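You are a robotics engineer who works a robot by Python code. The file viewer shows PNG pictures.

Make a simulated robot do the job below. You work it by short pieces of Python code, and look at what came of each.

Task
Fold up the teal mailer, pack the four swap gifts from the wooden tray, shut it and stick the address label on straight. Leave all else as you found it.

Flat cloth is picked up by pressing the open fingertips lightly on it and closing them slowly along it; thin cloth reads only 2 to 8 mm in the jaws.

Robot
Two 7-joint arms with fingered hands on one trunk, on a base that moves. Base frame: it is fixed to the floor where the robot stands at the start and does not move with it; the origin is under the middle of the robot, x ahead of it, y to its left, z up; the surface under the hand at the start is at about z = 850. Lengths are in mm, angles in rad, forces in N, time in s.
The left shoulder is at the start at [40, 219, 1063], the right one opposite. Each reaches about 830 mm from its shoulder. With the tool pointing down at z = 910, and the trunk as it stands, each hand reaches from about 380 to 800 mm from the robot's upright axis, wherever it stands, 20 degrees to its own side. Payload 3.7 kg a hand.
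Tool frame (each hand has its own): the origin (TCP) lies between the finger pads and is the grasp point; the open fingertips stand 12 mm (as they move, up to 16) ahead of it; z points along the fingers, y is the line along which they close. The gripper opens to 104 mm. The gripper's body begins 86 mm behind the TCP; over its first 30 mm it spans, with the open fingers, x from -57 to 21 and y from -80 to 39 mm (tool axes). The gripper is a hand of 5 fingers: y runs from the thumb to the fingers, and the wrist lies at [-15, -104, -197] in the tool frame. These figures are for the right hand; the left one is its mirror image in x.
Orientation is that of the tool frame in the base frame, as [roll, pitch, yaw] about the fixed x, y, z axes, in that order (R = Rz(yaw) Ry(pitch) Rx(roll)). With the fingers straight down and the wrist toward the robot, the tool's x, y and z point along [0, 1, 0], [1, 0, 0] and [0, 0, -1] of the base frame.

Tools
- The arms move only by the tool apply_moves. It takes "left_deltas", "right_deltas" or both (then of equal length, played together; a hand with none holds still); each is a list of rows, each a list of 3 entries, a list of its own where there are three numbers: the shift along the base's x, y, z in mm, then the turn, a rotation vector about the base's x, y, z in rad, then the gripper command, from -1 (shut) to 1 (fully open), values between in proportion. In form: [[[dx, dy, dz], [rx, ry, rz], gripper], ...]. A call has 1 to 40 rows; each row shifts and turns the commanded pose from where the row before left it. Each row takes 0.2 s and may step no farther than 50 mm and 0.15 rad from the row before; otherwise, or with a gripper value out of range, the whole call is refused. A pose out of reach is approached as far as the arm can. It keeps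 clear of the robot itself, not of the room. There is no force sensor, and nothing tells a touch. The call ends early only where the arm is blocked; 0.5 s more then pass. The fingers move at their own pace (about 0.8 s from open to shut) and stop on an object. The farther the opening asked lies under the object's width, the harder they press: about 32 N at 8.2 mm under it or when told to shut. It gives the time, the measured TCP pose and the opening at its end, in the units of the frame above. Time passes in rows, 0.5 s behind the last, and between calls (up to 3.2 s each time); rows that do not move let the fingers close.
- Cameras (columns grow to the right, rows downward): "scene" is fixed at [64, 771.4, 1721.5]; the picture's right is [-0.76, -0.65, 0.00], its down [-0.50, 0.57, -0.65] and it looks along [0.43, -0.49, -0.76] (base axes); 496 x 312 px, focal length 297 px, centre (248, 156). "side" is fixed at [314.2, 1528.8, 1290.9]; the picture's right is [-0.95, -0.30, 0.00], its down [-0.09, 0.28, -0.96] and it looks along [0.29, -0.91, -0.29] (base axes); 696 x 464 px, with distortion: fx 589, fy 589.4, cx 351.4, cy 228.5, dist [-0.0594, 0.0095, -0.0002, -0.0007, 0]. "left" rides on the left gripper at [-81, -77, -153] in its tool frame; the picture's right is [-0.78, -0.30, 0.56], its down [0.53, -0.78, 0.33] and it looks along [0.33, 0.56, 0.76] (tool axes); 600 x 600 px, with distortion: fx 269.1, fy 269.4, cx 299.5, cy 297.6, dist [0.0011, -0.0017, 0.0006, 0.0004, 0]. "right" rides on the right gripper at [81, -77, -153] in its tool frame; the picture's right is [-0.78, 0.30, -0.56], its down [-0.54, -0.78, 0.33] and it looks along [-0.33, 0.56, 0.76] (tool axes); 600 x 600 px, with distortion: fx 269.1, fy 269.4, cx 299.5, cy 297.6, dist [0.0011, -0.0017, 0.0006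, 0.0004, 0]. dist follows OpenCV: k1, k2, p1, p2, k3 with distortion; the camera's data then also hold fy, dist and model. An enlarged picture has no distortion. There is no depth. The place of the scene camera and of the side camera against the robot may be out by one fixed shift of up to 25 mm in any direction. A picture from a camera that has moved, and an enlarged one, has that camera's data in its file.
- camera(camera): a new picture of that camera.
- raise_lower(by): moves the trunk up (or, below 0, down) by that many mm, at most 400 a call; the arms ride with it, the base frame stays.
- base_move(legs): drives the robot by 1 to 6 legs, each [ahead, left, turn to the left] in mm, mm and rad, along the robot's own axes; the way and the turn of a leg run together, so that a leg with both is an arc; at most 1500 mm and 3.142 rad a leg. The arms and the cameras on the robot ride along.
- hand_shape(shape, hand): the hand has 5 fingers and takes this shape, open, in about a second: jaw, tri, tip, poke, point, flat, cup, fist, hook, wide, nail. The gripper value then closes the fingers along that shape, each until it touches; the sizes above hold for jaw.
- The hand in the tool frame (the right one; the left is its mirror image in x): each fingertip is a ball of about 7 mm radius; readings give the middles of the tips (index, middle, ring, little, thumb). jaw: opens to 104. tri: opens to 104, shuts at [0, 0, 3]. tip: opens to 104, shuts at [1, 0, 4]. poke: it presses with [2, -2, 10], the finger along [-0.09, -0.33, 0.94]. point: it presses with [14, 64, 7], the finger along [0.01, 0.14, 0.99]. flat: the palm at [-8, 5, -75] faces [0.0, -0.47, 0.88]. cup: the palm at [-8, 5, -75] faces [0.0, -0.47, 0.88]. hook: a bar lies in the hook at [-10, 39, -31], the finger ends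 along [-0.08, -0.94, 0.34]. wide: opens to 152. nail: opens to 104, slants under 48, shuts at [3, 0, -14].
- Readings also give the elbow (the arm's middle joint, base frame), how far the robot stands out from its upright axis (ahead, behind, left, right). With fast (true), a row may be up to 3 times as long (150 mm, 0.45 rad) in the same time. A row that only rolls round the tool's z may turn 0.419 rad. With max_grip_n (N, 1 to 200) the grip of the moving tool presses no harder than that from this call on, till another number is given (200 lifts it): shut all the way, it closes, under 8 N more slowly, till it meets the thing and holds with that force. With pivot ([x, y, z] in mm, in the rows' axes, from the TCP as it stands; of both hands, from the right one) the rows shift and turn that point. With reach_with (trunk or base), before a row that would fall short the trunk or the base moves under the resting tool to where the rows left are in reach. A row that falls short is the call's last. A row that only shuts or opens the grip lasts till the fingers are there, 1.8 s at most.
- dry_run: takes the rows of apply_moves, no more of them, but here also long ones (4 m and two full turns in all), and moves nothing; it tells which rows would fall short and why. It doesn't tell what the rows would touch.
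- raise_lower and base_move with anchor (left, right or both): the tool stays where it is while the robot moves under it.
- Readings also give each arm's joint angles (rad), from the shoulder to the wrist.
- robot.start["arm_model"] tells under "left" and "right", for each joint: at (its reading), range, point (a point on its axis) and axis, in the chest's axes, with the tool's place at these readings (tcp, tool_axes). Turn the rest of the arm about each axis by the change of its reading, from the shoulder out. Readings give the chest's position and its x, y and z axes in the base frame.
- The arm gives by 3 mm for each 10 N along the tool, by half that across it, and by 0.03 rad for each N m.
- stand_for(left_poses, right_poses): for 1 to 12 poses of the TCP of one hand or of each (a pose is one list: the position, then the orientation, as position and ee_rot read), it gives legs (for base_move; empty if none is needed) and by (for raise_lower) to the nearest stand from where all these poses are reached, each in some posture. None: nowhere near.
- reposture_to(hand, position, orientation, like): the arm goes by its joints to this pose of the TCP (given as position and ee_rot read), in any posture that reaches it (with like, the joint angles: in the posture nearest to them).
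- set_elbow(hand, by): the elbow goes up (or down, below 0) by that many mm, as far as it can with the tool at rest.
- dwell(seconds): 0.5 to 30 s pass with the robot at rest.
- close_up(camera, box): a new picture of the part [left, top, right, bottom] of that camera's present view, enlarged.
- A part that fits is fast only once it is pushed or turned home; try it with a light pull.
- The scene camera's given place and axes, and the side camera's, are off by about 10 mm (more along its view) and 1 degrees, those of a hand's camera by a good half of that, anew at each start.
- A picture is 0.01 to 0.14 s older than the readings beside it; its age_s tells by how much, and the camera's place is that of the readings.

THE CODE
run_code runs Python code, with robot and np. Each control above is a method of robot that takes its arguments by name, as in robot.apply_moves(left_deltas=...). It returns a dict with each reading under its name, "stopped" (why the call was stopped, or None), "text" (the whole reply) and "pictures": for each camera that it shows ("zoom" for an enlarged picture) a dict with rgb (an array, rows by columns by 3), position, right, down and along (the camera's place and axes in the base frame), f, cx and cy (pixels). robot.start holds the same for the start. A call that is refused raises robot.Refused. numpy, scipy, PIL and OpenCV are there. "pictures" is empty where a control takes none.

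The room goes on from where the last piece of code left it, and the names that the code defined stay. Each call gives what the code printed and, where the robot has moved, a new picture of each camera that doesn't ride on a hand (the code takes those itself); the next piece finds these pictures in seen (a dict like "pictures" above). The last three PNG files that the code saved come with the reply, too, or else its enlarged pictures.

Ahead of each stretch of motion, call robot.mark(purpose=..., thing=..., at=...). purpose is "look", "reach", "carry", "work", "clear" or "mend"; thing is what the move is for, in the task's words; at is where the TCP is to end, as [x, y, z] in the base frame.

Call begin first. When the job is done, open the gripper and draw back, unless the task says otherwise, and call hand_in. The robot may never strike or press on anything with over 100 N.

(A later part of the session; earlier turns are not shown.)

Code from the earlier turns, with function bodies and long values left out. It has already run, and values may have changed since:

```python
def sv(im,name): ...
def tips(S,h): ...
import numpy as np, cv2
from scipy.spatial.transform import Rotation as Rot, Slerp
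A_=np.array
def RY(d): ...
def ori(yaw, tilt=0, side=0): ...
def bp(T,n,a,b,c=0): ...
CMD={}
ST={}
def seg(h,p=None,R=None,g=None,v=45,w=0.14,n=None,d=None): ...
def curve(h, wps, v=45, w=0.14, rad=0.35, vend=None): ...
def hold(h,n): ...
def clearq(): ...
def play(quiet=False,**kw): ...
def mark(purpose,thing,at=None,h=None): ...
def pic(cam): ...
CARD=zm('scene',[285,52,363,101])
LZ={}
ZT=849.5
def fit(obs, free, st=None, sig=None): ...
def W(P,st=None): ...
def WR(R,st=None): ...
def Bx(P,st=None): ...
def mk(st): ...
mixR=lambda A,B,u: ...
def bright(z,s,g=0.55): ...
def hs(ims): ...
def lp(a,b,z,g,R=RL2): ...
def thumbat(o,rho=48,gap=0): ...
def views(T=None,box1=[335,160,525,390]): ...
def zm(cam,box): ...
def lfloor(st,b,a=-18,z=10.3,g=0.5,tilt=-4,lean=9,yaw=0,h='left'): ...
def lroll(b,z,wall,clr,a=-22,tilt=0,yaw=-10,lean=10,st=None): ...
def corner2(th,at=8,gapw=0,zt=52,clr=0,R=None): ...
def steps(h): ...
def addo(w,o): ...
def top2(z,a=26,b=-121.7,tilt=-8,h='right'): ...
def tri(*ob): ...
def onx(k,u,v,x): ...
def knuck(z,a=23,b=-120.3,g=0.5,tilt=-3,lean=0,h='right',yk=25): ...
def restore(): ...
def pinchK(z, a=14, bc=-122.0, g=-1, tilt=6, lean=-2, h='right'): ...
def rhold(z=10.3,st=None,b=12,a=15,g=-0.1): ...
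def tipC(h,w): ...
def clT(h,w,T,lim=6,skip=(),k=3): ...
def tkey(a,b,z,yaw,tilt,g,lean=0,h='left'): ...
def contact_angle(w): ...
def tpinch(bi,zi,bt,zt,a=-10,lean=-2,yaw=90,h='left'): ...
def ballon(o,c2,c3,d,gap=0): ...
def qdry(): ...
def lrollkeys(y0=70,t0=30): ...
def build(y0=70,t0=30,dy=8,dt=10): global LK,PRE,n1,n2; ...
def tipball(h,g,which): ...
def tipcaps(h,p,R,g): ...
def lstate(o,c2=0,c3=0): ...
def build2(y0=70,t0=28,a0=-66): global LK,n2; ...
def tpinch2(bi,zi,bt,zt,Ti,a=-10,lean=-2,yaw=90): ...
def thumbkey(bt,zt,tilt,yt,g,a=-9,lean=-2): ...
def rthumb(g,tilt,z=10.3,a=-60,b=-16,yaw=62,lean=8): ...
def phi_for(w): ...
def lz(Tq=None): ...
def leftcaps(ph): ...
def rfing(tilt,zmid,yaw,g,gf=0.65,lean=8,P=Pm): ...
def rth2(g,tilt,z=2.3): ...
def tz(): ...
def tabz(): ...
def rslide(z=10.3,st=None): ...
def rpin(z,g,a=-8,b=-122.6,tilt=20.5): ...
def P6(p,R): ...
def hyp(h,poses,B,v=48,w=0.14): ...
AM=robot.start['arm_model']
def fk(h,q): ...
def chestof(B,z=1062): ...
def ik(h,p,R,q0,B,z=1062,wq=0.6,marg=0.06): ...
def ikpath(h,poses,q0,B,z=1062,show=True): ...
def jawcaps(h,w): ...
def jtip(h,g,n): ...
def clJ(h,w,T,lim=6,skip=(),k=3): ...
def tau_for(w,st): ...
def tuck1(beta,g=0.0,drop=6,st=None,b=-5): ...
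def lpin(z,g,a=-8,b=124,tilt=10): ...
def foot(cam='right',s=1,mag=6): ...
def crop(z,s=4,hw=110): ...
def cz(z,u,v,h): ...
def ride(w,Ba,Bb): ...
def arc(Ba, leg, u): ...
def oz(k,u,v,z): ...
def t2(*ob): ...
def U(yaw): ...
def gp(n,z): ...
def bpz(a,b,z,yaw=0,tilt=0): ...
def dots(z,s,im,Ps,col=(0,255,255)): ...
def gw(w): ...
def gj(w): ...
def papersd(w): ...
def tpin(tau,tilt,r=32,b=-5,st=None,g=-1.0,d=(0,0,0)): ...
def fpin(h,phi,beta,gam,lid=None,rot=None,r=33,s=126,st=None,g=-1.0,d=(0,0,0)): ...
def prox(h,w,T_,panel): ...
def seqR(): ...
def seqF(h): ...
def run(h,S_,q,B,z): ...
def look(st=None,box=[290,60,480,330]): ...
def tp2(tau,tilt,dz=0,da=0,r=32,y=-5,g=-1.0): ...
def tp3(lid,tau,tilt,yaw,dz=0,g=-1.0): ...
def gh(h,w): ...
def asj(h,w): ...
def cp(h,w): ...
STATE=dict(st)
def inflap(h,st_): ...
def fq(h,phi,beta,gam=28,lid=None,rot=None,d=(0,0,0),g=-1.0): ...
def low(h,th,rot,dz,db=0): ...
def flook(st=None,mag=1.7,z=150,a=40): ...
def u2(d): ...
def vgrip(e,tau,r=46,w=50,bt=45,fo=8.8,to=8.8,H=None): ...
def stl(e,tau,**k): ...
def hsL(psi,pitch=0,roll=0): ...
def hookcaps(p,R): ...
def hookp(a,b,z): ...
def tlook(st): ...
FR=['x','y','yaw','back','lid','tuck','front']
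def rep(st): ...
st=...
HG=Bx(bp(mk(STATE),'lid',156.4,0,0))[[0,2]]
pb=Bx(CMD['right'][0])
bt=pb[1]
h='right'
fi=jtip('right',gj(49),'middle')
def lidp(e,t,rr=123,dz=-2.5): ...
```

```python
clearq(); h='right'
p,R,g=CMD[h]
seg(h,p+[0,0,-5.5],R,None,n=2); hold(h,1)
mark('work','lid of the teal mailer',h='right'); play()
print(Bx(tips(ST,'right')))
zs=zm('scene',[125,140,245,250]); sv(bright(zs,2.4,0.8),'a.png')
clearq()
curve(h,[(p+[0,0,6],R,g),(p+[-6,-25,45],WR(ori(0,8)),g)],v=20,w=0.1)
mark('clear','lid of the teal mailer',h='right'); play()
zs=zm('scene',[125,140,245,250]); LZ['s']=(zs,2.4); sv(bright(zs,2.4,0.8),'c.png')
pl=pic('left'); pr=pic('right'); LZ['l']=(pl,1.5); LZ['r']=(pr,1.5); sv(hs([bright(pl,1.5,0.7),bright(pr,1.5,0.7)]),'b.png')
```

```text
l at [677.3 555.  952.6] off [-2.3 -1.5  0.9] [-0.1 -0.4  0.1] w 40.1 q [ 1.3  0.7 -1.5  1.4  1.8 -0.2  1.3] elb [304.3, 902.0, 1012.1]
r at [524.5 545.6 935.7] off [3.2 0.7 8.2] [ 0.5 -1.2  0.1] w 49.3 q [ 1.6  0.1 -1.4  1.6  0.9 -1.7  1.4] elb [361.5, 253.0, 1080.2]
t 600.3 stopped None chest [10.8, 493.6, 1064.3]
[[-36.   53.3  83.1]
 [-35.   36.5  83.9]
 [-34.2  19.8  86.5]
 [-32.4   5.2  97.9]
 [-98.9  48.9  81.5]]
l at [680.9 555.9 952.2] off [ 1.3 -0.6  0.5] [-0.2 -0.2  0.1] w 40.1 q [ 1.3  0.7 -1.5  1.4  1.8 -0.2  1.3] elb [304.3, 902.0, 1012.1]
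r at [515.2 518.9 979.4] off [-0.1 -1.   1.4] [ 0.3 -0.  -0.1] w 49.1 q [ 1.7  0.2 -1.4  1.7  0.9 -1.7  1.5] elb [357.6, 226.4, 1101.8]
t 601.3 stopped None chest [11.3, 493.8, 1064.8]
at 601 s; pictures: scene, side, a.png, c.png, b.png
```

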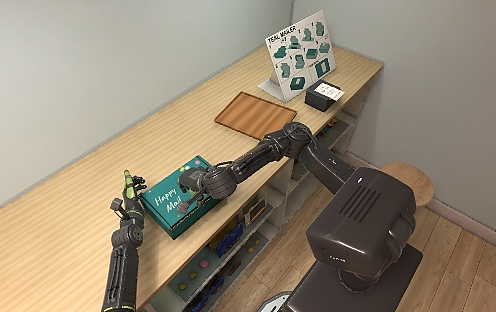

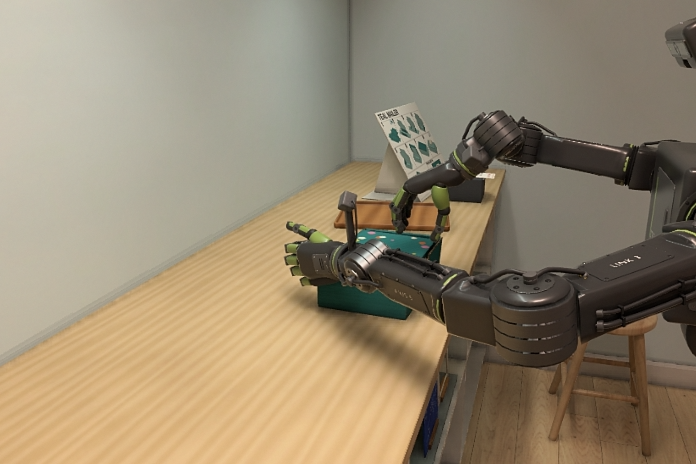

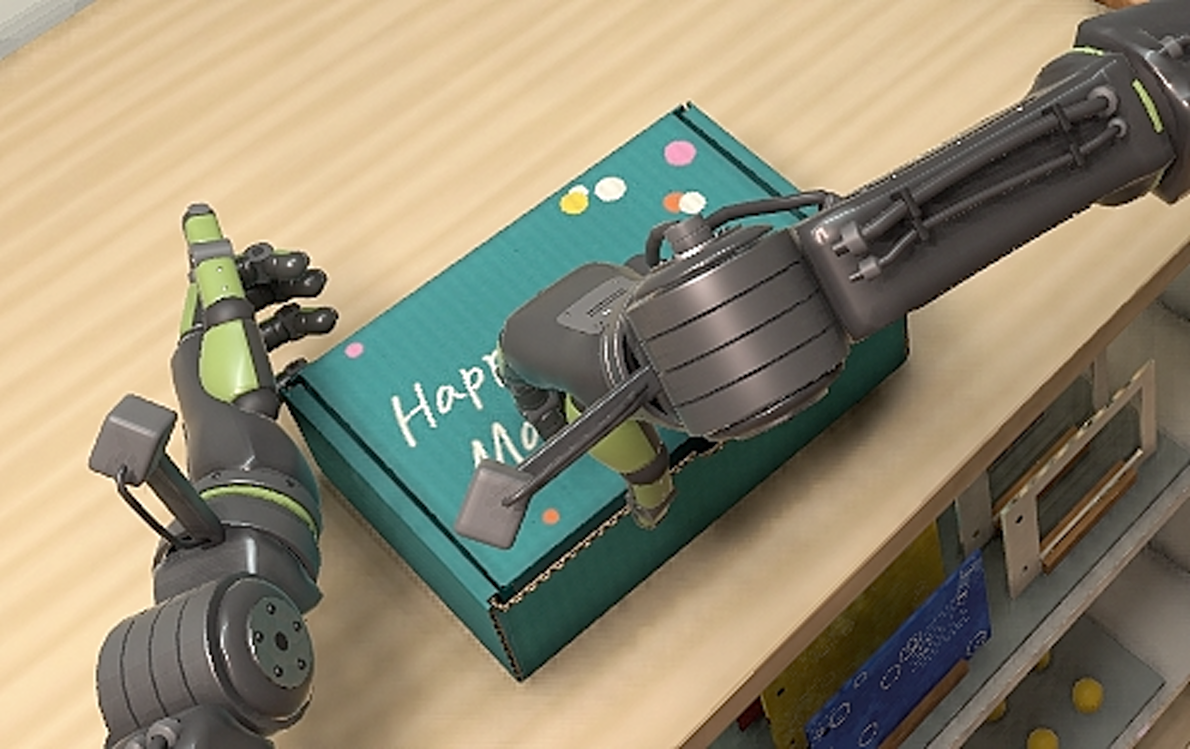

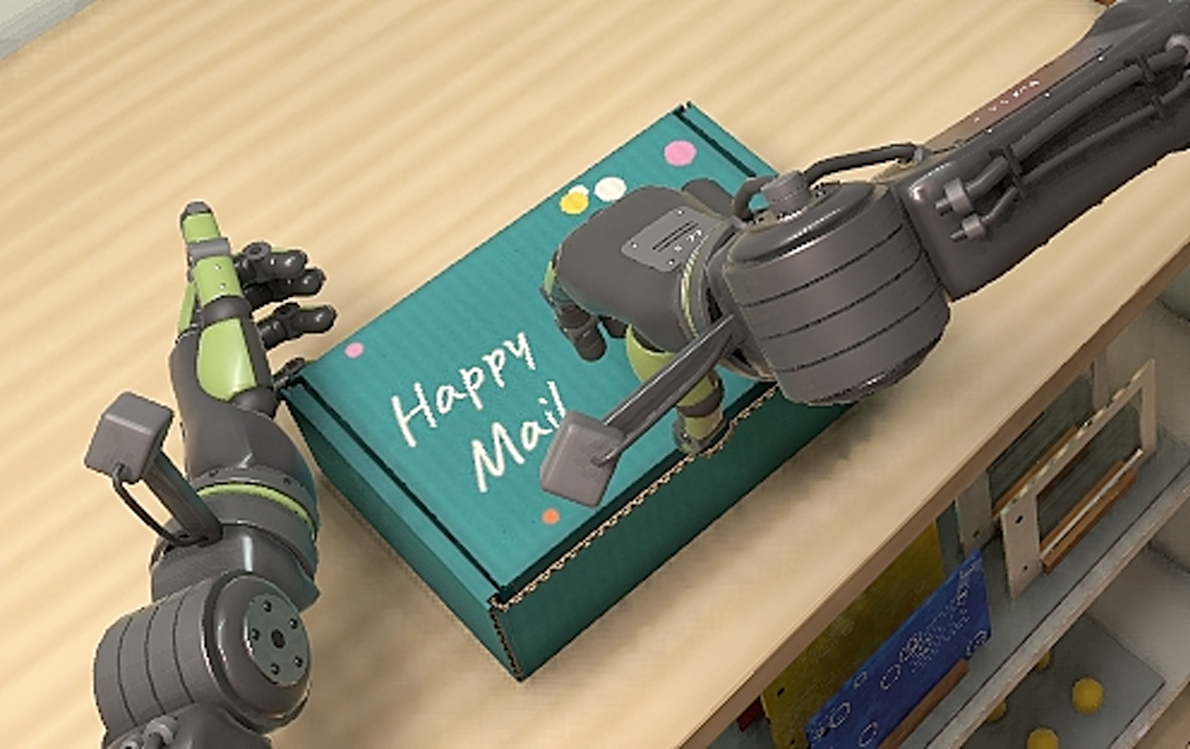

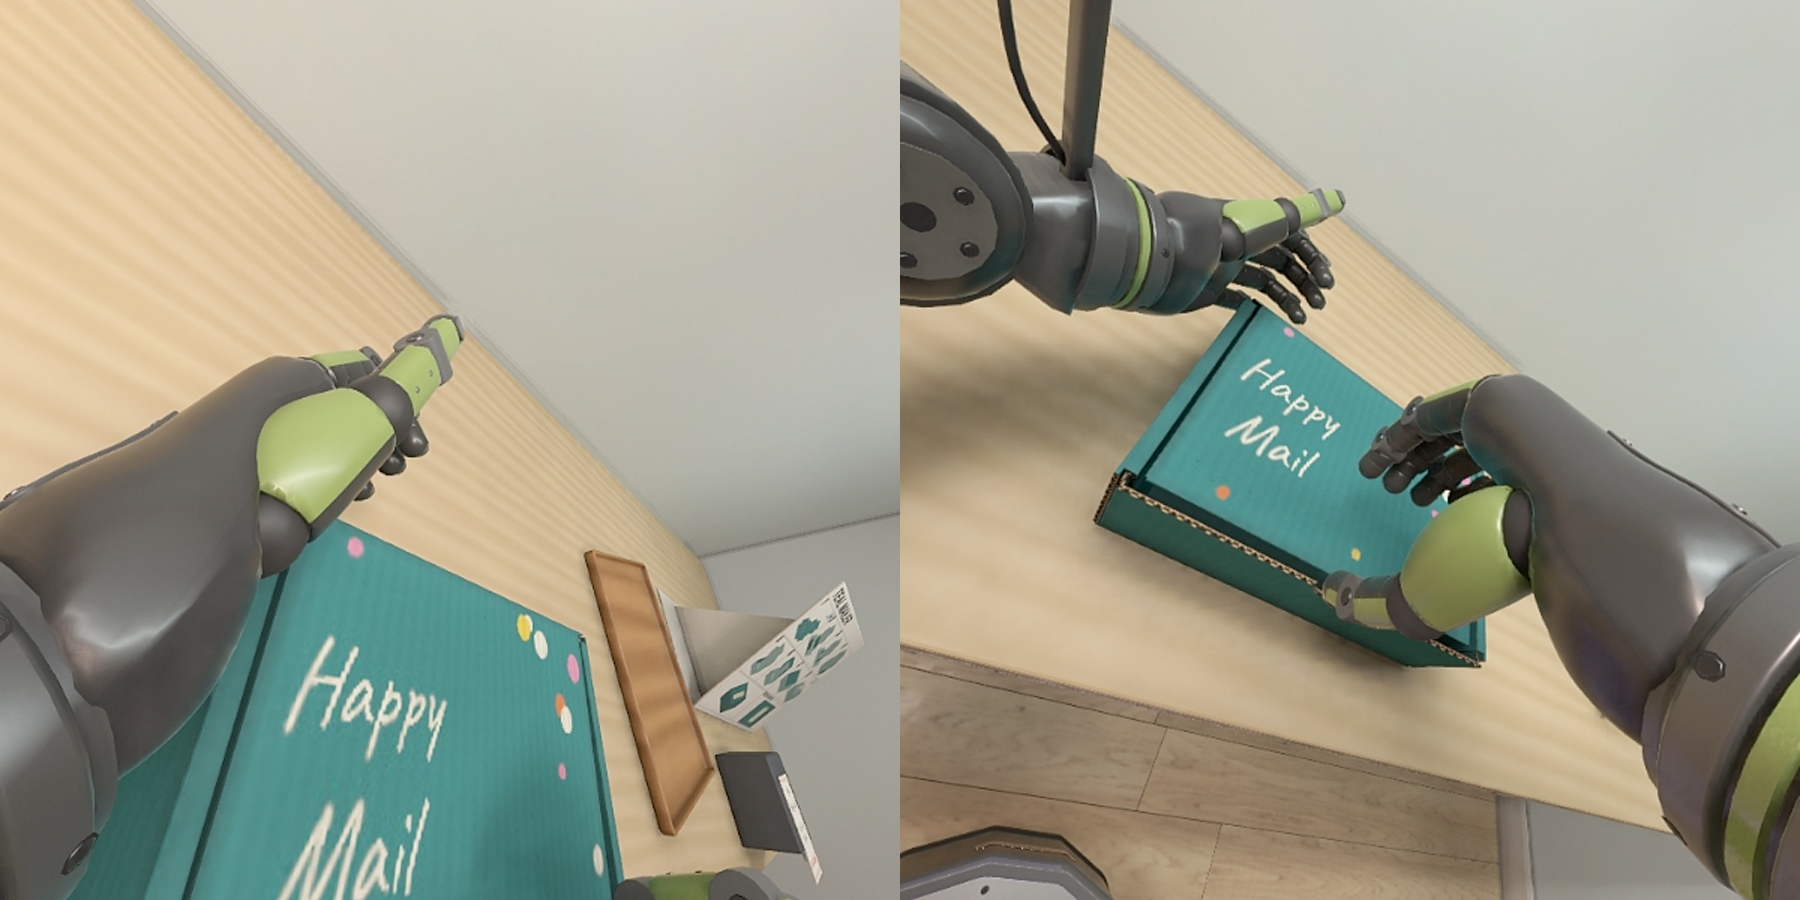

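```python
STATE.update(stl(-0.8,84))
zA=zm('scene',[295,70,355,120]); LZ['A']=(zA,2.6); sv(bright(zA,2.6,0.9),'a.png')
zB=zm('side',[435,155,505,210]); LZ['B']=(zB,1.7); sv(bright(zB,1.7,0.9),'b.png')
zC=zm('left',[460,485,570,595]); LZ['C']=(zC,1.6); sv(bright(zC,1.6,0.8),'c.png')
```

```text
at 601 s; pictures: a.png, b.png, c.png
```

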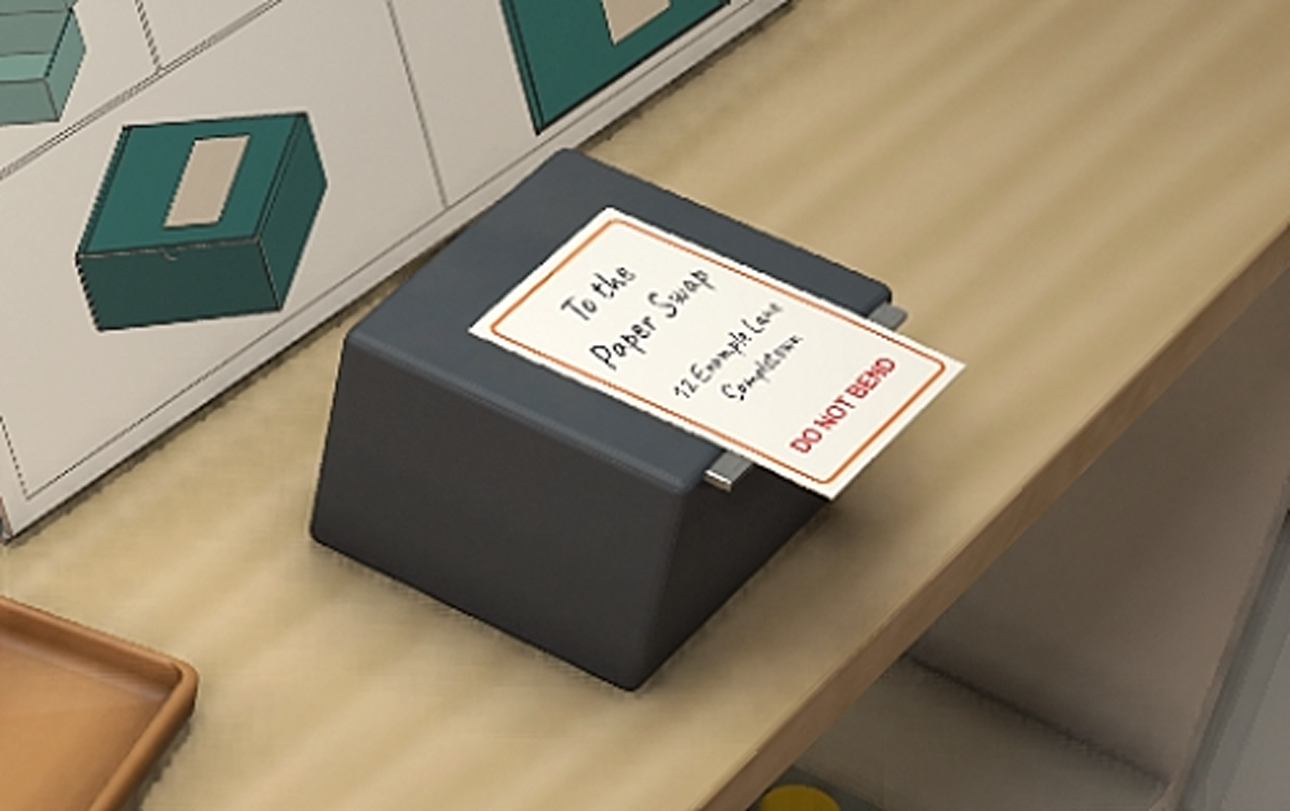

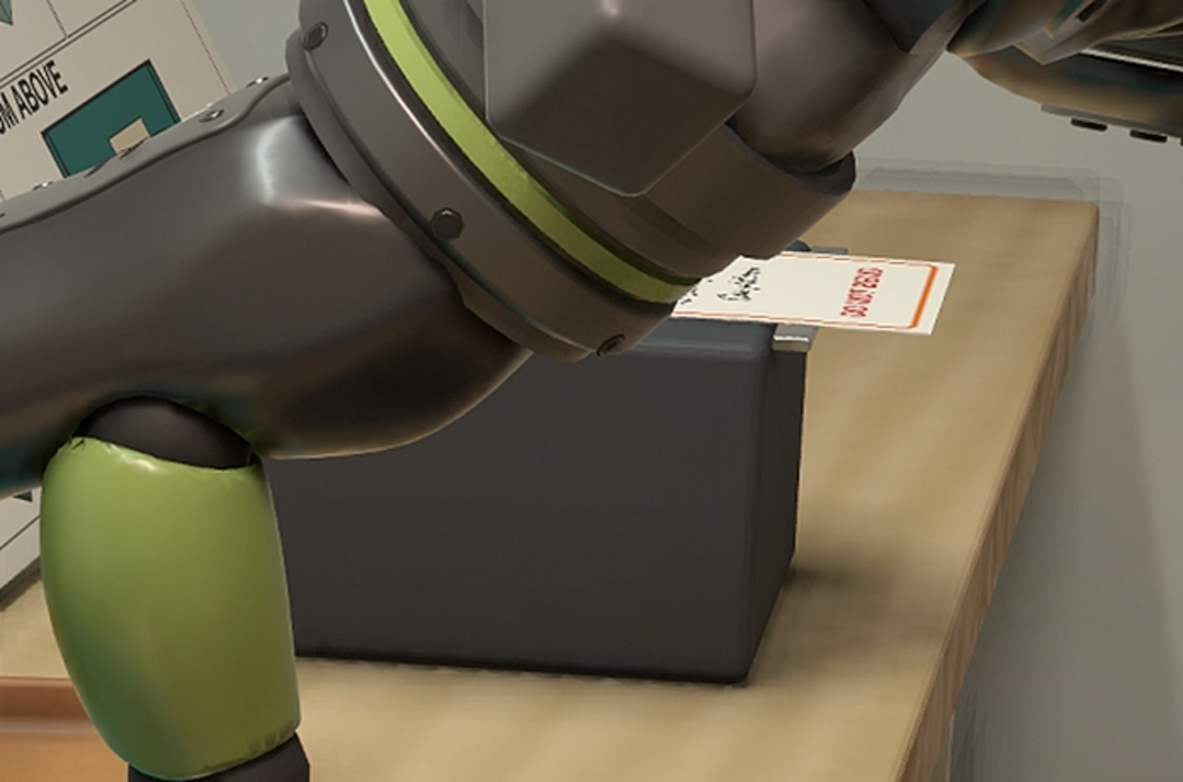

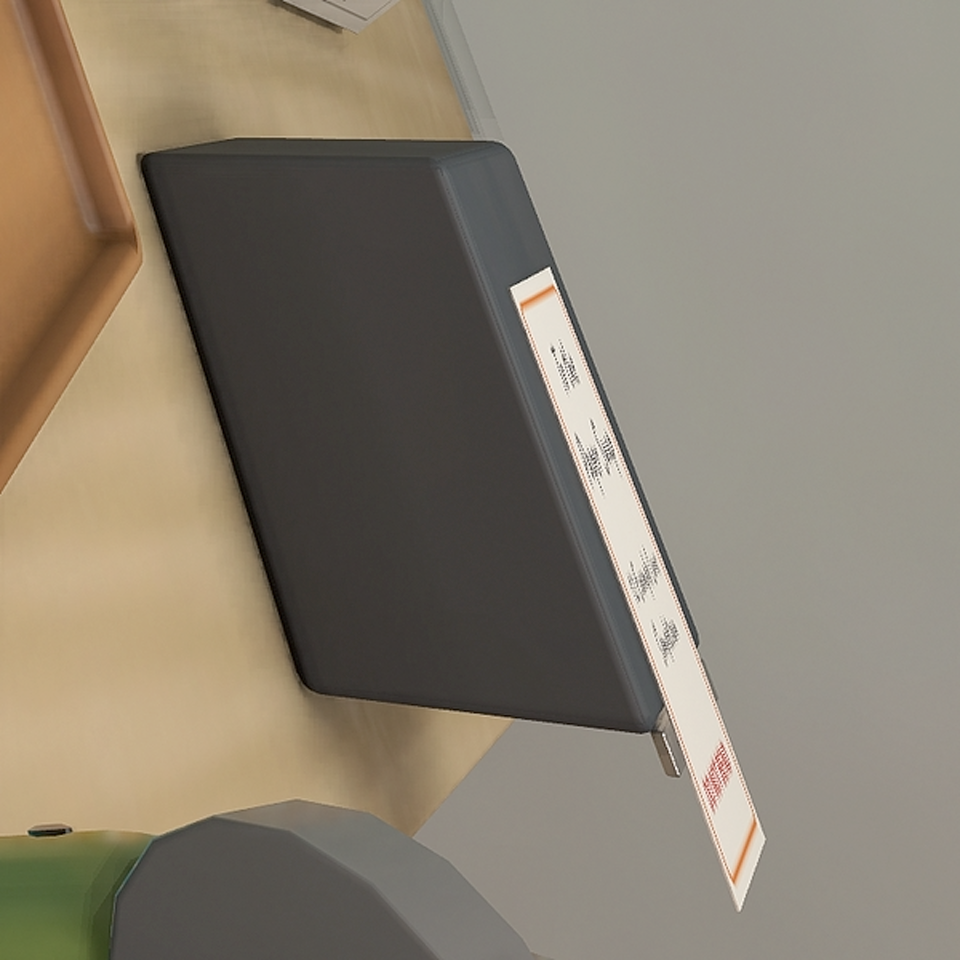

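```python
print('far-left',t2(('A',468,329),('C',511,288)))
print('far-right',t2(('A',607,208),('C',550,267)))
print('near-left',t2(('A',831,499),('B',932,333),('C',739,911)))
print('near-right',t2(('A',966,364),('B',955,263),('C',766,839)))
print('near-left AB',t2(('A',831,499),('B',932,333)),t2(('A',966,364),('B',955,263)))
print('bar end',t2(('A',729,485),('B',809,342),('C',680,775)))
print('bottom near-left',oz('A',633,691,ZT),oz('B',748,684,ZT),'bottom far-left',oz('A',311,540,ZT))
for z in (925,930,935):
    P=A_([oz('A',u,v,z) for u,v in [(468,329),(607,208),(966,364),(831,499)]]); print(z,P.ravel(),np.linalg.norm(P-np.roll(P,-1,0),axis=1))
zc=zm('scene',[300,50,340,90]); sv(bright(zc,3.0,0.9),'a.png')
im=bright(CARD,2.5,0.9); sv(im,'b.png')
```

```text
far-left (array([ 551.2, -245.9,  926.3]), 1.0)
far-right (array([ 552. , -321.2,  926.2]), 1.3)
near-left (array([ 436.7, -247.4,  925.1]), 1.9)
near-right (array([ 437.7, -324. ,  925.2]), 1.7)
near-left AB (array([ 435.7, -245.7,  925.3]), 0.3) (array([ 437. , -323. ,  925.1]), 0.4)
bar end (array([ 461. , -235.1,  924.7]), 2.2)
bottom near-left [ 470.2 -229.2  849.5] [ 467.9 -231.5  849.5] bottom far-left [ 576.3 -226.   849.5]
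925 [ 550.8 -246.6  925.   551.2 -321.5  925.   437.4 -323.3  925.   436.1 -246.2  925. ] [ 74.9 113.9  77.1 114.7]
930 [ 547.8 -240.3  930.   548.3 -314.8  930.   435.1 -316.5  930.   433.8 -239.9  930. ] [ 74.5 113.2  76.6 114. ]
935 [ 544.8 -234.   935.   545.3 -308.   935.   432.8 -309.7  935.   431.5 -233.6  935. ] [ 74.  112.5  76.1 113.3]
at 601 s; pictures: a.png, b.png
```

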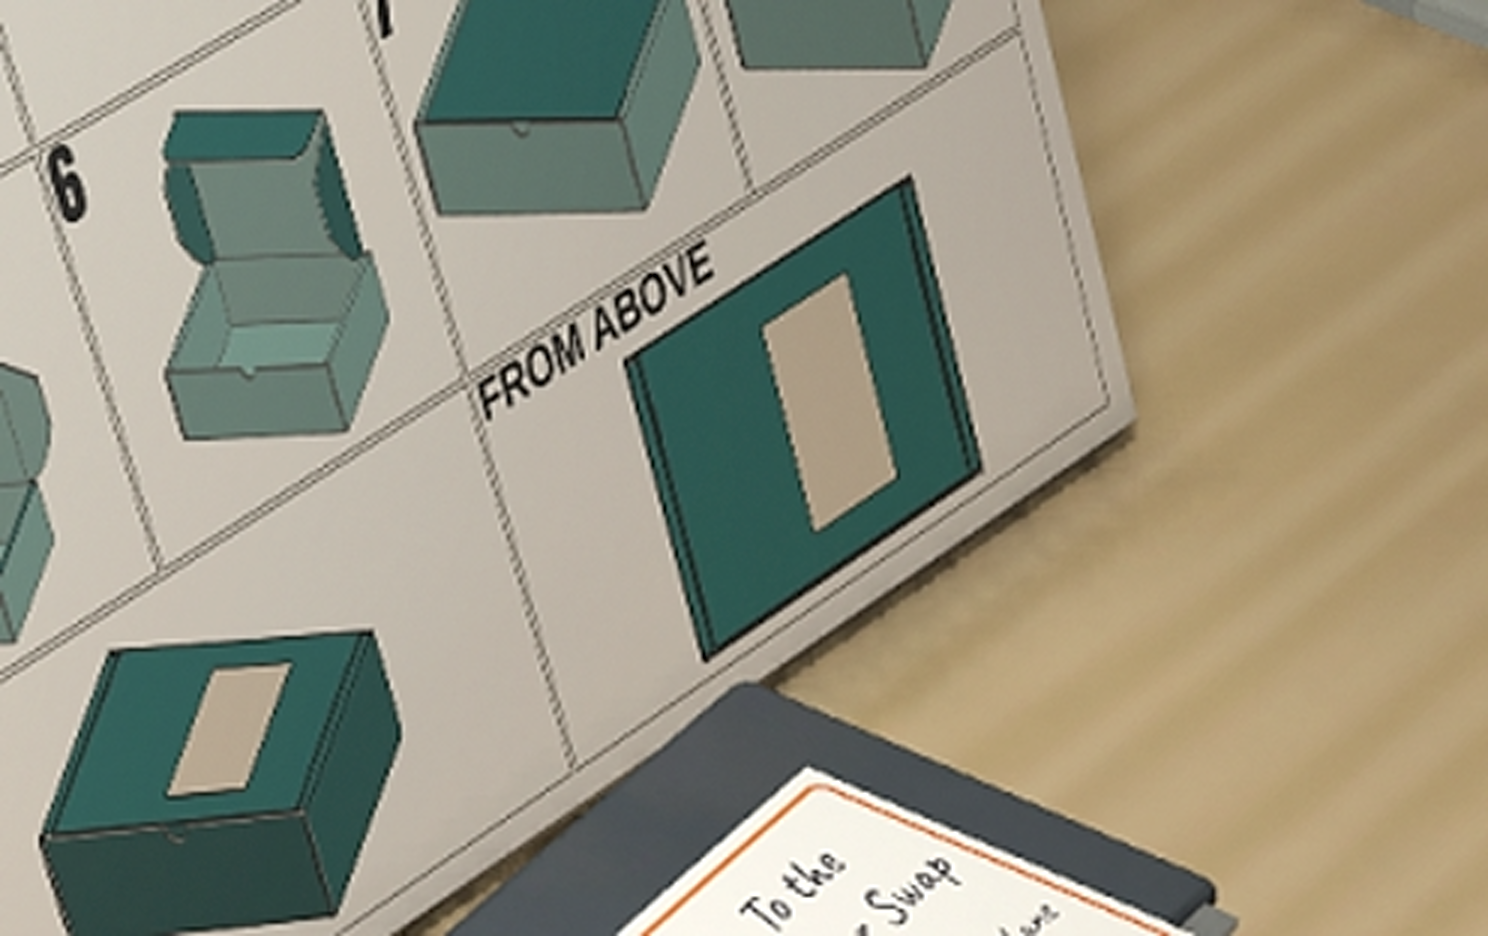

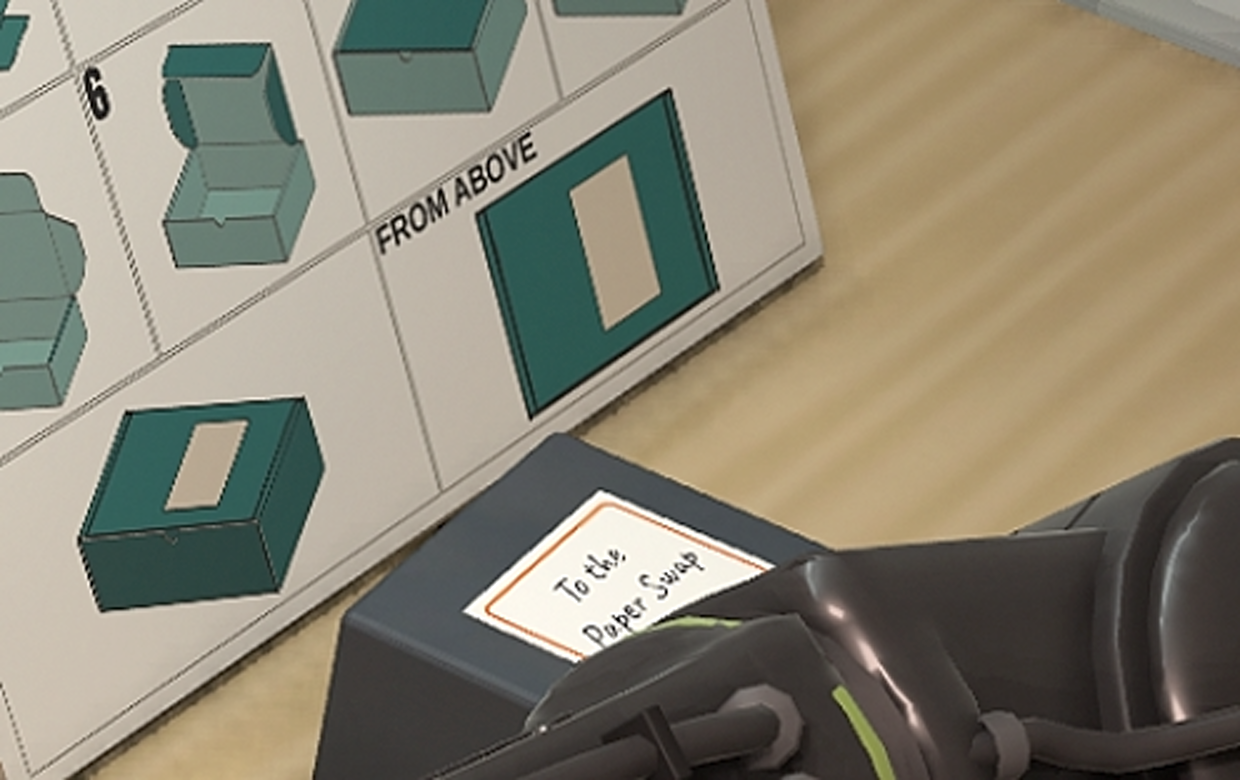

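```python
import cv2
Hh=cv2.getPerspectiveTransform(np.float32([(625,360),(911,176),(983,468),(705,662)]),np.float32([(83,127.2),(83,-127.2),(-83,-127.2),(-83,127.2)]))
L_=cv2.perspectiveTransform(np.float32([[(760,325),(848,272),(899,477),(815,532)]]),Hh)[0]; print(L_,L_.mean(0))
import itertools
def qs(q): return np.array2string(q,precision=2)
q0=A_(ST['right_joint angles'])
for by in (150,250,330,400):
  for psi in (-25,0,25):
    B=[8.3,by,-0.021]; Rp=ori(psi,90); pp=A_([445,-284,925.5]); Rq=WR(RY(16)@Rp); pq=W([-47,-29,107])
    best=[]
    for nm,(p,R) in (('pick',(pp,Rp)),('place',(pq,Rq))):
        rs=[ik('right',p,R,A_(s_),B,1066) for s_ in ([0.5,0.5,-0.5,1.5,0,-1,1.5],[0.3,0.8,0.5,1.2,-1,-1,1.5],q0)]
        best.append(min(rs,key=lambda r:r[1]))
    print(by,psi,[(qs(q),round(e)) for q,e in best])
```

```text
[[ 58.5  20.1]
 [ 56.5 -58.3]
 [-58.9 -57.9]
 [-57.5  18.7]] [ -0.3 -19.4]
150 -25 [('[-0.36  0.88 -0.1   2.03 -1.66 -1.08  2.16]', 0), ('[ 1.02 -0.34 -1.57  1.26 -0.95 -1.65  1.31]', 171)]
150 0 [('[ 0.04  1.48 -0.86  1.88 -1.61 -1.45  2.77]', 0), ('[ 1.05 -0.34 -1.57  1.25 -0.88 -1.44  1.56]', 102)]
150 25 [('[-0.11  0.47  0.59  1.59 -0.46  1.    1.34]', 0), ('[ 1.06 -0.34 -1.57  1.18 -0.93 -1.18  1.87]', 38)]
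250 -25 [('[-0.47  1.02  0.08  1.82 -1.65 -1.07  2.49]', 0), ('[ 1.03 -0.34 -1.57  1.24 -0.94 -1.79  1.3 ]', 91)]
250 0 [('[-0.18  0.5   0.64  1.58 -0.21  0.72  0.95]', 0), ('[ 1.04 -0.34 -1.57  1.25 -0.9  -1.59  1.54]', 22)]
250 25 [('[-0.11  0.84  0.4   1.18 -0.01  1.19  1.15]', 0), ('[ 0.9  -0.17 -1.41  1.42 -1.07 -1.15  1.72]', 0)]
330 -25 [('[-0.49  1.15  0.09  1.57 -1.64 -1.12  2.75]', 0), ('[ 1.05 -0.34 -1.57  1.2  -0.93 -1.9   1.3 ]', 27)]
330 0 [('[-0.1   0.68  0.64  1.25 -0.13  0.89  0.99]', 0), ('[ 0.82 -0.19 -1.35  1.47 -1.14 -1.47  1.37]', 0)]
330 25 [('[0.24 1.01 0.05 0.62 0.12 1.51 1.18]', 0), ('[ 0.55 -0.04 -1.04  1.7  -1.23 -0.79  1.49]', 0)]
400 -25 [('[-0.39  1.28 -0.08  1.34 -1.57 -1.18  2.94]', 9), ('[ 0.76 -0.26 -1.24  1.36 -1.35 -1.67  1.14]', 0)]
400 0 [('[0.04 0.91 0.42 0.83 0.07 1.11 0.95]', 0), ('[ 0.69 -0.01 -1.22  1.72 -1.2  -1.34  1.28]', 0)]
400 25 [('[ 0.65  1.    0.3   0.13 -0.45  1.72  1.3 ]', 33), ('[ 0.42  0.08 -0.87  1.88 -1.15 -0.64  1.39]', 0)]
at 601 s; pictures: none, as the robot has not moved
```

```python
def interp(wps,n=6):
    out=[]
    for (p0,R0x),(p1,R1) in zip(wps,wps[1:]):
        for i in range(1,n+1): out.append((p0+(p1-p0)*i/n,mixR(R0x,R1,i/n)))
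    return out
for by in (330,360):
    B=[8.3,by,-0.021]; Rp=ori(0,90); pp=A_([445,-284,925.5]); Rq=WR(RY(16)@Rp); pq=W([-44,-20,107])
    st_=(CMD['right'][0]+[0,by-490.6,0],CMD['right'][1])
    P=interp([st_,(A_([450,50,1000.]),ori(0,50)),(pp+[-50,0,0],Rp),(pp,Rp),(pp+[-10,0,45],ori(0,76)),(A_([500,100,1000.]),ori(0,74)),(pq+[0,0,30],Rq),(pq,Rq)],3)
    q=A_(ST['right_joint angles']); print('by',by)
    for p,R in P:
        q,e=ik('right',p,R,q,B,1066); c,Rc=chestof(B,1066); pts=fk('right',q)[2]
        print(p.round(),qs(q),round(e),'elb',(c+Rc@pts[3]).round())
def RE(R): return list(map(float,Rot.from_matrix(R).as_euler('xyz')))
r=robot.stand_for(right_poses=[[*map(float,pp),*RE(Rp)],[*map(float,pp+[-50,0,0]),*RE(Rp)],[*map(float,pq),*RE(Rq)]]); print(r['text'][:400])
print(ST['stands out'])
```

```text
by 330
[494. 256. 985.] [ 1.91  0.54 -1.69  2.18  0.82 -1.57  1.71] 0 elb [ 308.  -43. 1159.]
[472. 153. 993.] [ 1.46  0.95 -1.32  2.45  0.41 -1.56  1.41] 13 elb [ 240. -141. 1050.]
[ 450.   50. 1000.] [ 0.87  1.52 -0.95  2.45 -0.02 -0.85  1.56] 40 elb [  69. -208. 1055.]
[432. -61. 975.] [ 0.94  1.86 -1.48  2.38 -1.06 -0.86  2.46] 0 elb [ -18. -199. 1110.]
[ 413. -173.  950.] [ 1.15  1.83 -1.89  1.99 -1.57 -1.13  2.94] 11 elb [ -22. -201. 1086.]
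[ 395. -284.  926.] [ 1.65  1.71 -2.5   1.69 -1.57 -1.48  2.94] 78 elb [   8. -206. 1048.]
[ 412. -284.  926.] [ 1.67  1.68 -2.51  1.67 -1.54 -1.46  2.94] 77 elb [  18. -207. 1048.]
[ 428. -284.  926.] [ 1.69  1.64 -2.51  1.65 -1.51 -1.44  2.94] 76 elb [  29. -208. 1049.]
[ 445. -284.  926.] [ 1.69  1.6  -2.51  1.63 -1.48 -1.43  2.94] 76 elb [  42. -208. 1050.]
[ 442. -284.  940.] [ 1.86  1.73 -2.51  1.69 -1.55 -1.19  2.94] 72 elb [   6. -205. 1040.]
[ 438. -284.  956.] [ 1.79  1.81 -2.32  1.75 -1.57 -0.99  2.94] 69 elb [ -20. -201. 1039.]
[ 435. -284.  970.] [ 1.78  1.89 -2.18  1.81 -1.57 -0.77  2.94] 66 elb [ -42. -195. 1037.]
[ 457. -156.  980.] [ 1.41  1.8  -1.93  1.98 -1.52 -0.89  2.91] 0 elb [ -18. -203. 1068.]
[478. -28. 990.] [ 1.23  1.59 -1.75  2.28 -1.12 -1.05  2.35] 0 elb [  48. -209. 1059.]
[ 500.  100. 1000.] [ 1.14  1.18 -1.58  2.39 -0.85 -1.31  1.85] 0 elb [ 165. -179. 1008.]
[514. 225. 996.] [ 0.93  0.65 -1.36  2.26 -0.87 -1.47  1.44] 0 elb [255. -73. 913.]
[528. 351. 991.] [ 0.8   0.17 -1.26  1.95 -1.03 -1.43  1.23] 0 elb [276.  71. 852.]
[542. 476. 986.] [ 0.91 -0.22 -1.36  1.47 -1.06 -1.5   1.34] 0 elb [291. 192. 883.]
[542. 476. 976.] [ 0.91 -0.21 -1.38  1.46 -1.06 -1.51  1.37] 0 elb [290. 190. 881.]
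[542. 476. 966.] [ 0.89 -0.21 -1.39  1.44 -1.08 -1.5   1.39] 0 elb [286. 190. 877.]
[542. 476. 956.] [ 0.87 -0.21 -1.39  1.43 -1.1  -1.5   1.41] 0 elb [283. 190. 872.]
by 360
[494. 276. 985.] [ 1.9   0.58 -1.68  2.2   0.81 -1.56  1.69] 0 elb [ 304.  -23. 1154.]
[472. 163. 993.] [ 1.38  1.03 -1.23  2.45  0.42 -1.49  1.35] 15 elb [ 218. -126. 1039.]
[ 450.   50. 1000.] [ 0.91  1.66 -1.03  2.45 -0.1  -0.75  1.69] 27 elb [  35. -178. 1081.]
[432. -61. 975.] [ 1.08  1.9  -1.59  2.3  -1.16 -0.77  2.58] 0 elb [ -36. -166. 1105.]
[ 413. -173.  950.] [ 1.28  1.84 -1.98  1.94 -1.57 -1.09  2.94] 27 elb [ -29. -170. 1078.]
[ 395. -284.  926.] [ 1.7   1.73 -2.51  1.66 -1.55 -1.43  2.94] 95 elb [   2. -175. 1045.]
[ 412. -284.  926.] [ 1.71  1.7  -2.51  1.64 -1.53 -1.41  2.94] 94 elb [  12. -176. 1046.]
[ 428. -284.  926.] [ 1.72  1.66 -2.51  1.62 -1.5  -1.39  2.94] 94 elb [  23. -178. 1048.]
[ 445. -284.  926.] [ 1.73  1.62 -2.51  1.6  -1.47 -1.38  2.94] 93 elb [  35. -178. 1049.]
[ 442. -284.  940.] [ 1.89  1.74 -2.51  1.65 -1.54 -1.15  2.94] 88 elb [   2. -175. 1037.]
[ 438. -284.  956.] [ 1.89  1.83 -2.37  1.71 -1.57 -0.93  2.94] 84 elb [ -22. -170. 1031.]
[ 435. -284.  970.] [ 1.87  1.9  -2.22  1.76 -1.57 -0.72  2.94] 81 elb [ -42. -164. 1029.]
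[ 457. -156.  980.] [ 1.67  1.84 -2.11  1.93 -1.57 -0.8   2.94] 12 elb [ -28. -170. 1049.]
[478. -28. 990.] [ 1.36  1.65 -1.86  2.22 -1.19 -0.98  2.46] 0 elb [  30. -178. 1062.]
[ 500.  100. 1000.] [ 1.22  1.28 -1.67  2.37 -0.87 -1.24  1.96] 0 elb [ 140. -162. 1027.]
[514. 225. 996.] [ 1.    0.78 -1.43  2.3  -0.84 -1.47  1.54] 0 elb [244. -73. 939.]
[528. 351. 991.] [ 0.83  0.27 -1.27  2.03 -0.99 -1.45  1.26] 0 elb [276.  68. 861.]
[542. 476. 986.] [ 0.87 -0.13 -1.32  1.59 -1.08 -1.47  1.3 ] 0 elb [287. 195. 869.]
[542. 476. 976.] [ 0.85 -0.13 -1.32  1.58 -1.1  -1.46  1.32] 0 elb [283. 195. 864.]
[542. 476. 966.] [ 0.83 -0.13 -1.33  1.56 -1.12 -1.45  1.34] 0 elb [279. 194. 859.]
[542. 476. 956.] [ 0.81 -0.13 -1.33  1.54 -1.14 -1.45  1.36] 0 elb [275. 194. 854.]
legs: [[150.0, -150.0, 0.0]]
by: 0.0
[736.0, 397.0, 483.0, 313.0]
at 601 s; pictures: scene, side
```

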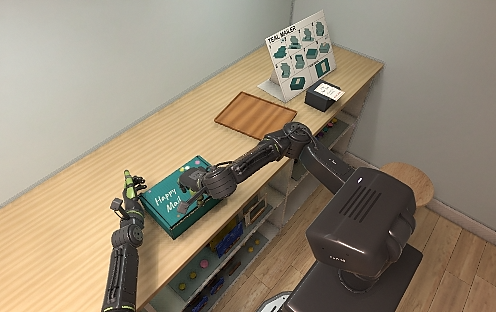

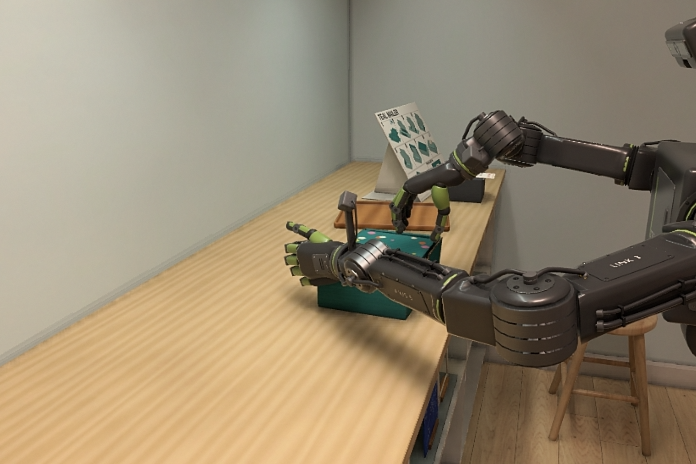

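```python
for by,bx,cz in ((490.6,8.3,1066),(490.6,8.3,1000),(430,8.3,1066)):
  for psi in (-25,-32,-40,-48):
    B=[bx,by,-0.021]; Rp=ori(psi,90); pp=A_([445,-284,925.5]); Rq=WR(RY(16)@Rp); pq=W([-44,-20,109])
    o=[]
    for (p,R),seed in (((pp-45*Rp[:,2],Rp),[-0.4,1.2,0,1.4,-1.6,-1.1,2.7]),((pp,Rp),[-0.4,1.2,0,1.4,-1.6,-1.1,2.7]),((pq,Rq),[0.76,-0.26,-1.24,1.36,-1.35,-1.67,1.14])):
        q,e=ik('right',p,R,A_(seed),B,cz); o.append((qs(q),round(e)))
    print(by,cz,psi,o)
print(A_(AM['right']['range']).T.tolist())
```

```text
490.6 1066 -25 [('[-0.62  1.24  0.21  1.31 -1.57 -1.1   2.94]', 50), ('[-0.26  1.26 -0.07  1.18 -1.57 -1.03  2.94]', 58), ('[ 0.62 -0.06 -1.09  1.65 -1.41 -1.52  1.05]', 0)]
490.6 1066 -32 [('[-0.5   1.23  0.11  1.25 -1.57 -1.12  2.94]', 19), ('[-0.13  1.24 -0.18  1.1  -1.57 -1.06  2.94]', 30), ('[ 0.64 -0.13 -1.09  1.54 -1.47 -1.59  1.02]', 0)]
490.6 1066 -40 [('[-0.38  1.17  0.08  1.24 -1.57 -1.1   2.82]', 0), ('[ 0.01  1.17 -0.24  0.99 -1.63 -1.06  2.94]', 0), ('[ 0.67 -0.21 -1.08  1.39 -1.54 -1.68  0.99]', 0)]
490.6 1066 -48 [('[-0.29  1.08  0.11  1.31 -1.52 -1.08  2.57]', 0), ('[ 0.01  1.09 -0.12  1.05 -1.59 -1.03  2.7 ]', 0), ('[ 0.71 -0.28 -1.06  1.23 -1.59 -1.77  0.98]', 0)]
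490.6 1000 -25 [('[-0.86  1.24  0.59  1.41 -1.57 -0.96  2.94]', 41), ('[-0.48  1.3   0.27  1.27 -1.57 -0.9   2.94]', 48), ('[ 0.74 -0.09 -1.06  1.73 -1.31 -1.54  0.88]', 0)]
490.6 1000 -32 [('[-0.76  1.25  0.49  1.35 -1.57 -0.99  2.94]', 8), ('[-0.34  1.3   0.13  1.19 -1.57 -0.94  2.94]', 19), ('[ 0.76 -0.15 -1.06  1.63 -1.38 -1.61  0.85]', 0)]
490.6 1000 -40 [('[-0.52  1.12  0.45  1.4  -1.6  -0.87  2.71]', 0), ('[-0.22  1.25  0.07  1.17 -1.55 -0.94  2.83]', 0), ('[ 0.79 -0.22 -1.06  1.49 -1.46 -1.68  0.83]', 0)]
490.6 1000 -48 [('[-0.4   1.08  0.39  1.47 -1.47 -0.9   2.43]', 0), ('[-0.13  1.17  0.11  1.23 -1.48 -0.92  2.56]', 0), ('[ 0.83 -0.28 -1.05  1.34 -1.52 -1.76  0.81]', 0)]
430 1066 -25 [('[-0.73  1.26  0.22  1.42 -1.57 -1.21  2.94]', 18), ('[-0.35  1.27 -0.07  1.29 -1.57 -1.13  2.94]', 25), ('[ 0.72 -0.21 -1.19  1.43 -1.38 -1.62  1.11]', 0)]
430 1066 -32 [('[-0.6   1.15  0.22  1.43 -1.62 -1.12  2.85]', 0), ('[-0.26  1.22 -0.11  1.23 -1.6  -1.12  2.92]', 0), ('[ 0.75 -0.28 -1.19  1.3  -1.42 -1.7   1.09]', 0)]
430 1066 -40 [('[-0.5   1.06  0.22  1.5  -1.57 -1.09  2.6 ]', 0), ('[-0.23  1.12 -0.01  1.3  -1.56 -1.07  2.69]', 0), ('[ 0.85 -0.34 -1.27  1.13 -1.34 -1.86  1.09]', 0)]
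430 1066 -48 [('[-0.38  1.01  0.16  1.55 -1.49 -1.12  2.37]', 0), ('[-0.16  1.04  0.02  1.34 -1.52 -1.07  2.47]', 0), ('[ 0.91 -0.34 -1.32  1.07 -1.3  -1.95  1.05]', 18)]
[[-1.15192, -0.40143, -2.56563, 0.03491, -2.86234, -2.00713, -3.00197], [2.96706, 2.56563, 2.56563, 2.51327, 2.86234, 2.00713, 3.00197]]
at 601 s; pictures: none, as the robot has not moved
```

```python
def PL(p,R): return [*map(float,p),*RE(R)]
Rp=ori(0,90); pp=A_([445,-284,925.5]); Rq=WR(RY(16)@Rp); pq=W([-44,-20,109])
for by in (60,120,200,280,340,400,490):
    d=A_([0,490.6-by,0]); o=[]
    for nm,(p,R) in (('pre',(pp+[-40,0,0],Rp)),('pick',(pp,Rp)),('lift',(pp+[0,0,60],ori(0,74))),('place',(pq,Rq))):
        r=robot.stand_for(right_poses=[PL(p+d,R)]); o.append((nm,r.get('legs'),r.get('by')))
    print(by,o)
```

```text
60 [('pre', [], 0.0), ('pick', [], 0.0), ('lift', [], 0.0), ('place', [[75.0, 225.0, 0.0]], 0.0)]
120 [('pre', [], 0.0), ('pick', [], 0.0), ('lift', [], 0.0), ('place', [[0.0, 225.0, 0.0]], 0.0)]
200 [('pre', [], 0.0), ('pick', [], 0.0), ('lift', [], 0.0), ('place', [[0.0, 150.0, 0.0]], 0.0)]
280 [('pre', [], 0.0), ('pick', [], 0.0), ('lift', [], 0.0), ('place', [[0.0, 75.0, 0.0]], 0.0)]
340 [('pre', [], -100.0), ('pick', [], -100.0), ('lift', [], 0.0), ('place', [], 0.0)]
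400 [('pre', [[75.0, -75.0, 0.0]], 0.0), ('pick', [[75.0, -75.0, 0.0]], 0.0), ('lift', [[0.0, -75.0, 0.0]], 0.0), ('place', [], 0.0)]
490 [('pre', [[0.0, -150.0, 0.0]], -100.0), ('pick', [[150.0, -150.0, 0.0]], 0.0), ('lift', [[0.0, -150.0, 0.0]], 0.0), ('place', [], 0.0)]
at 601 s; pictures: scene, side
```

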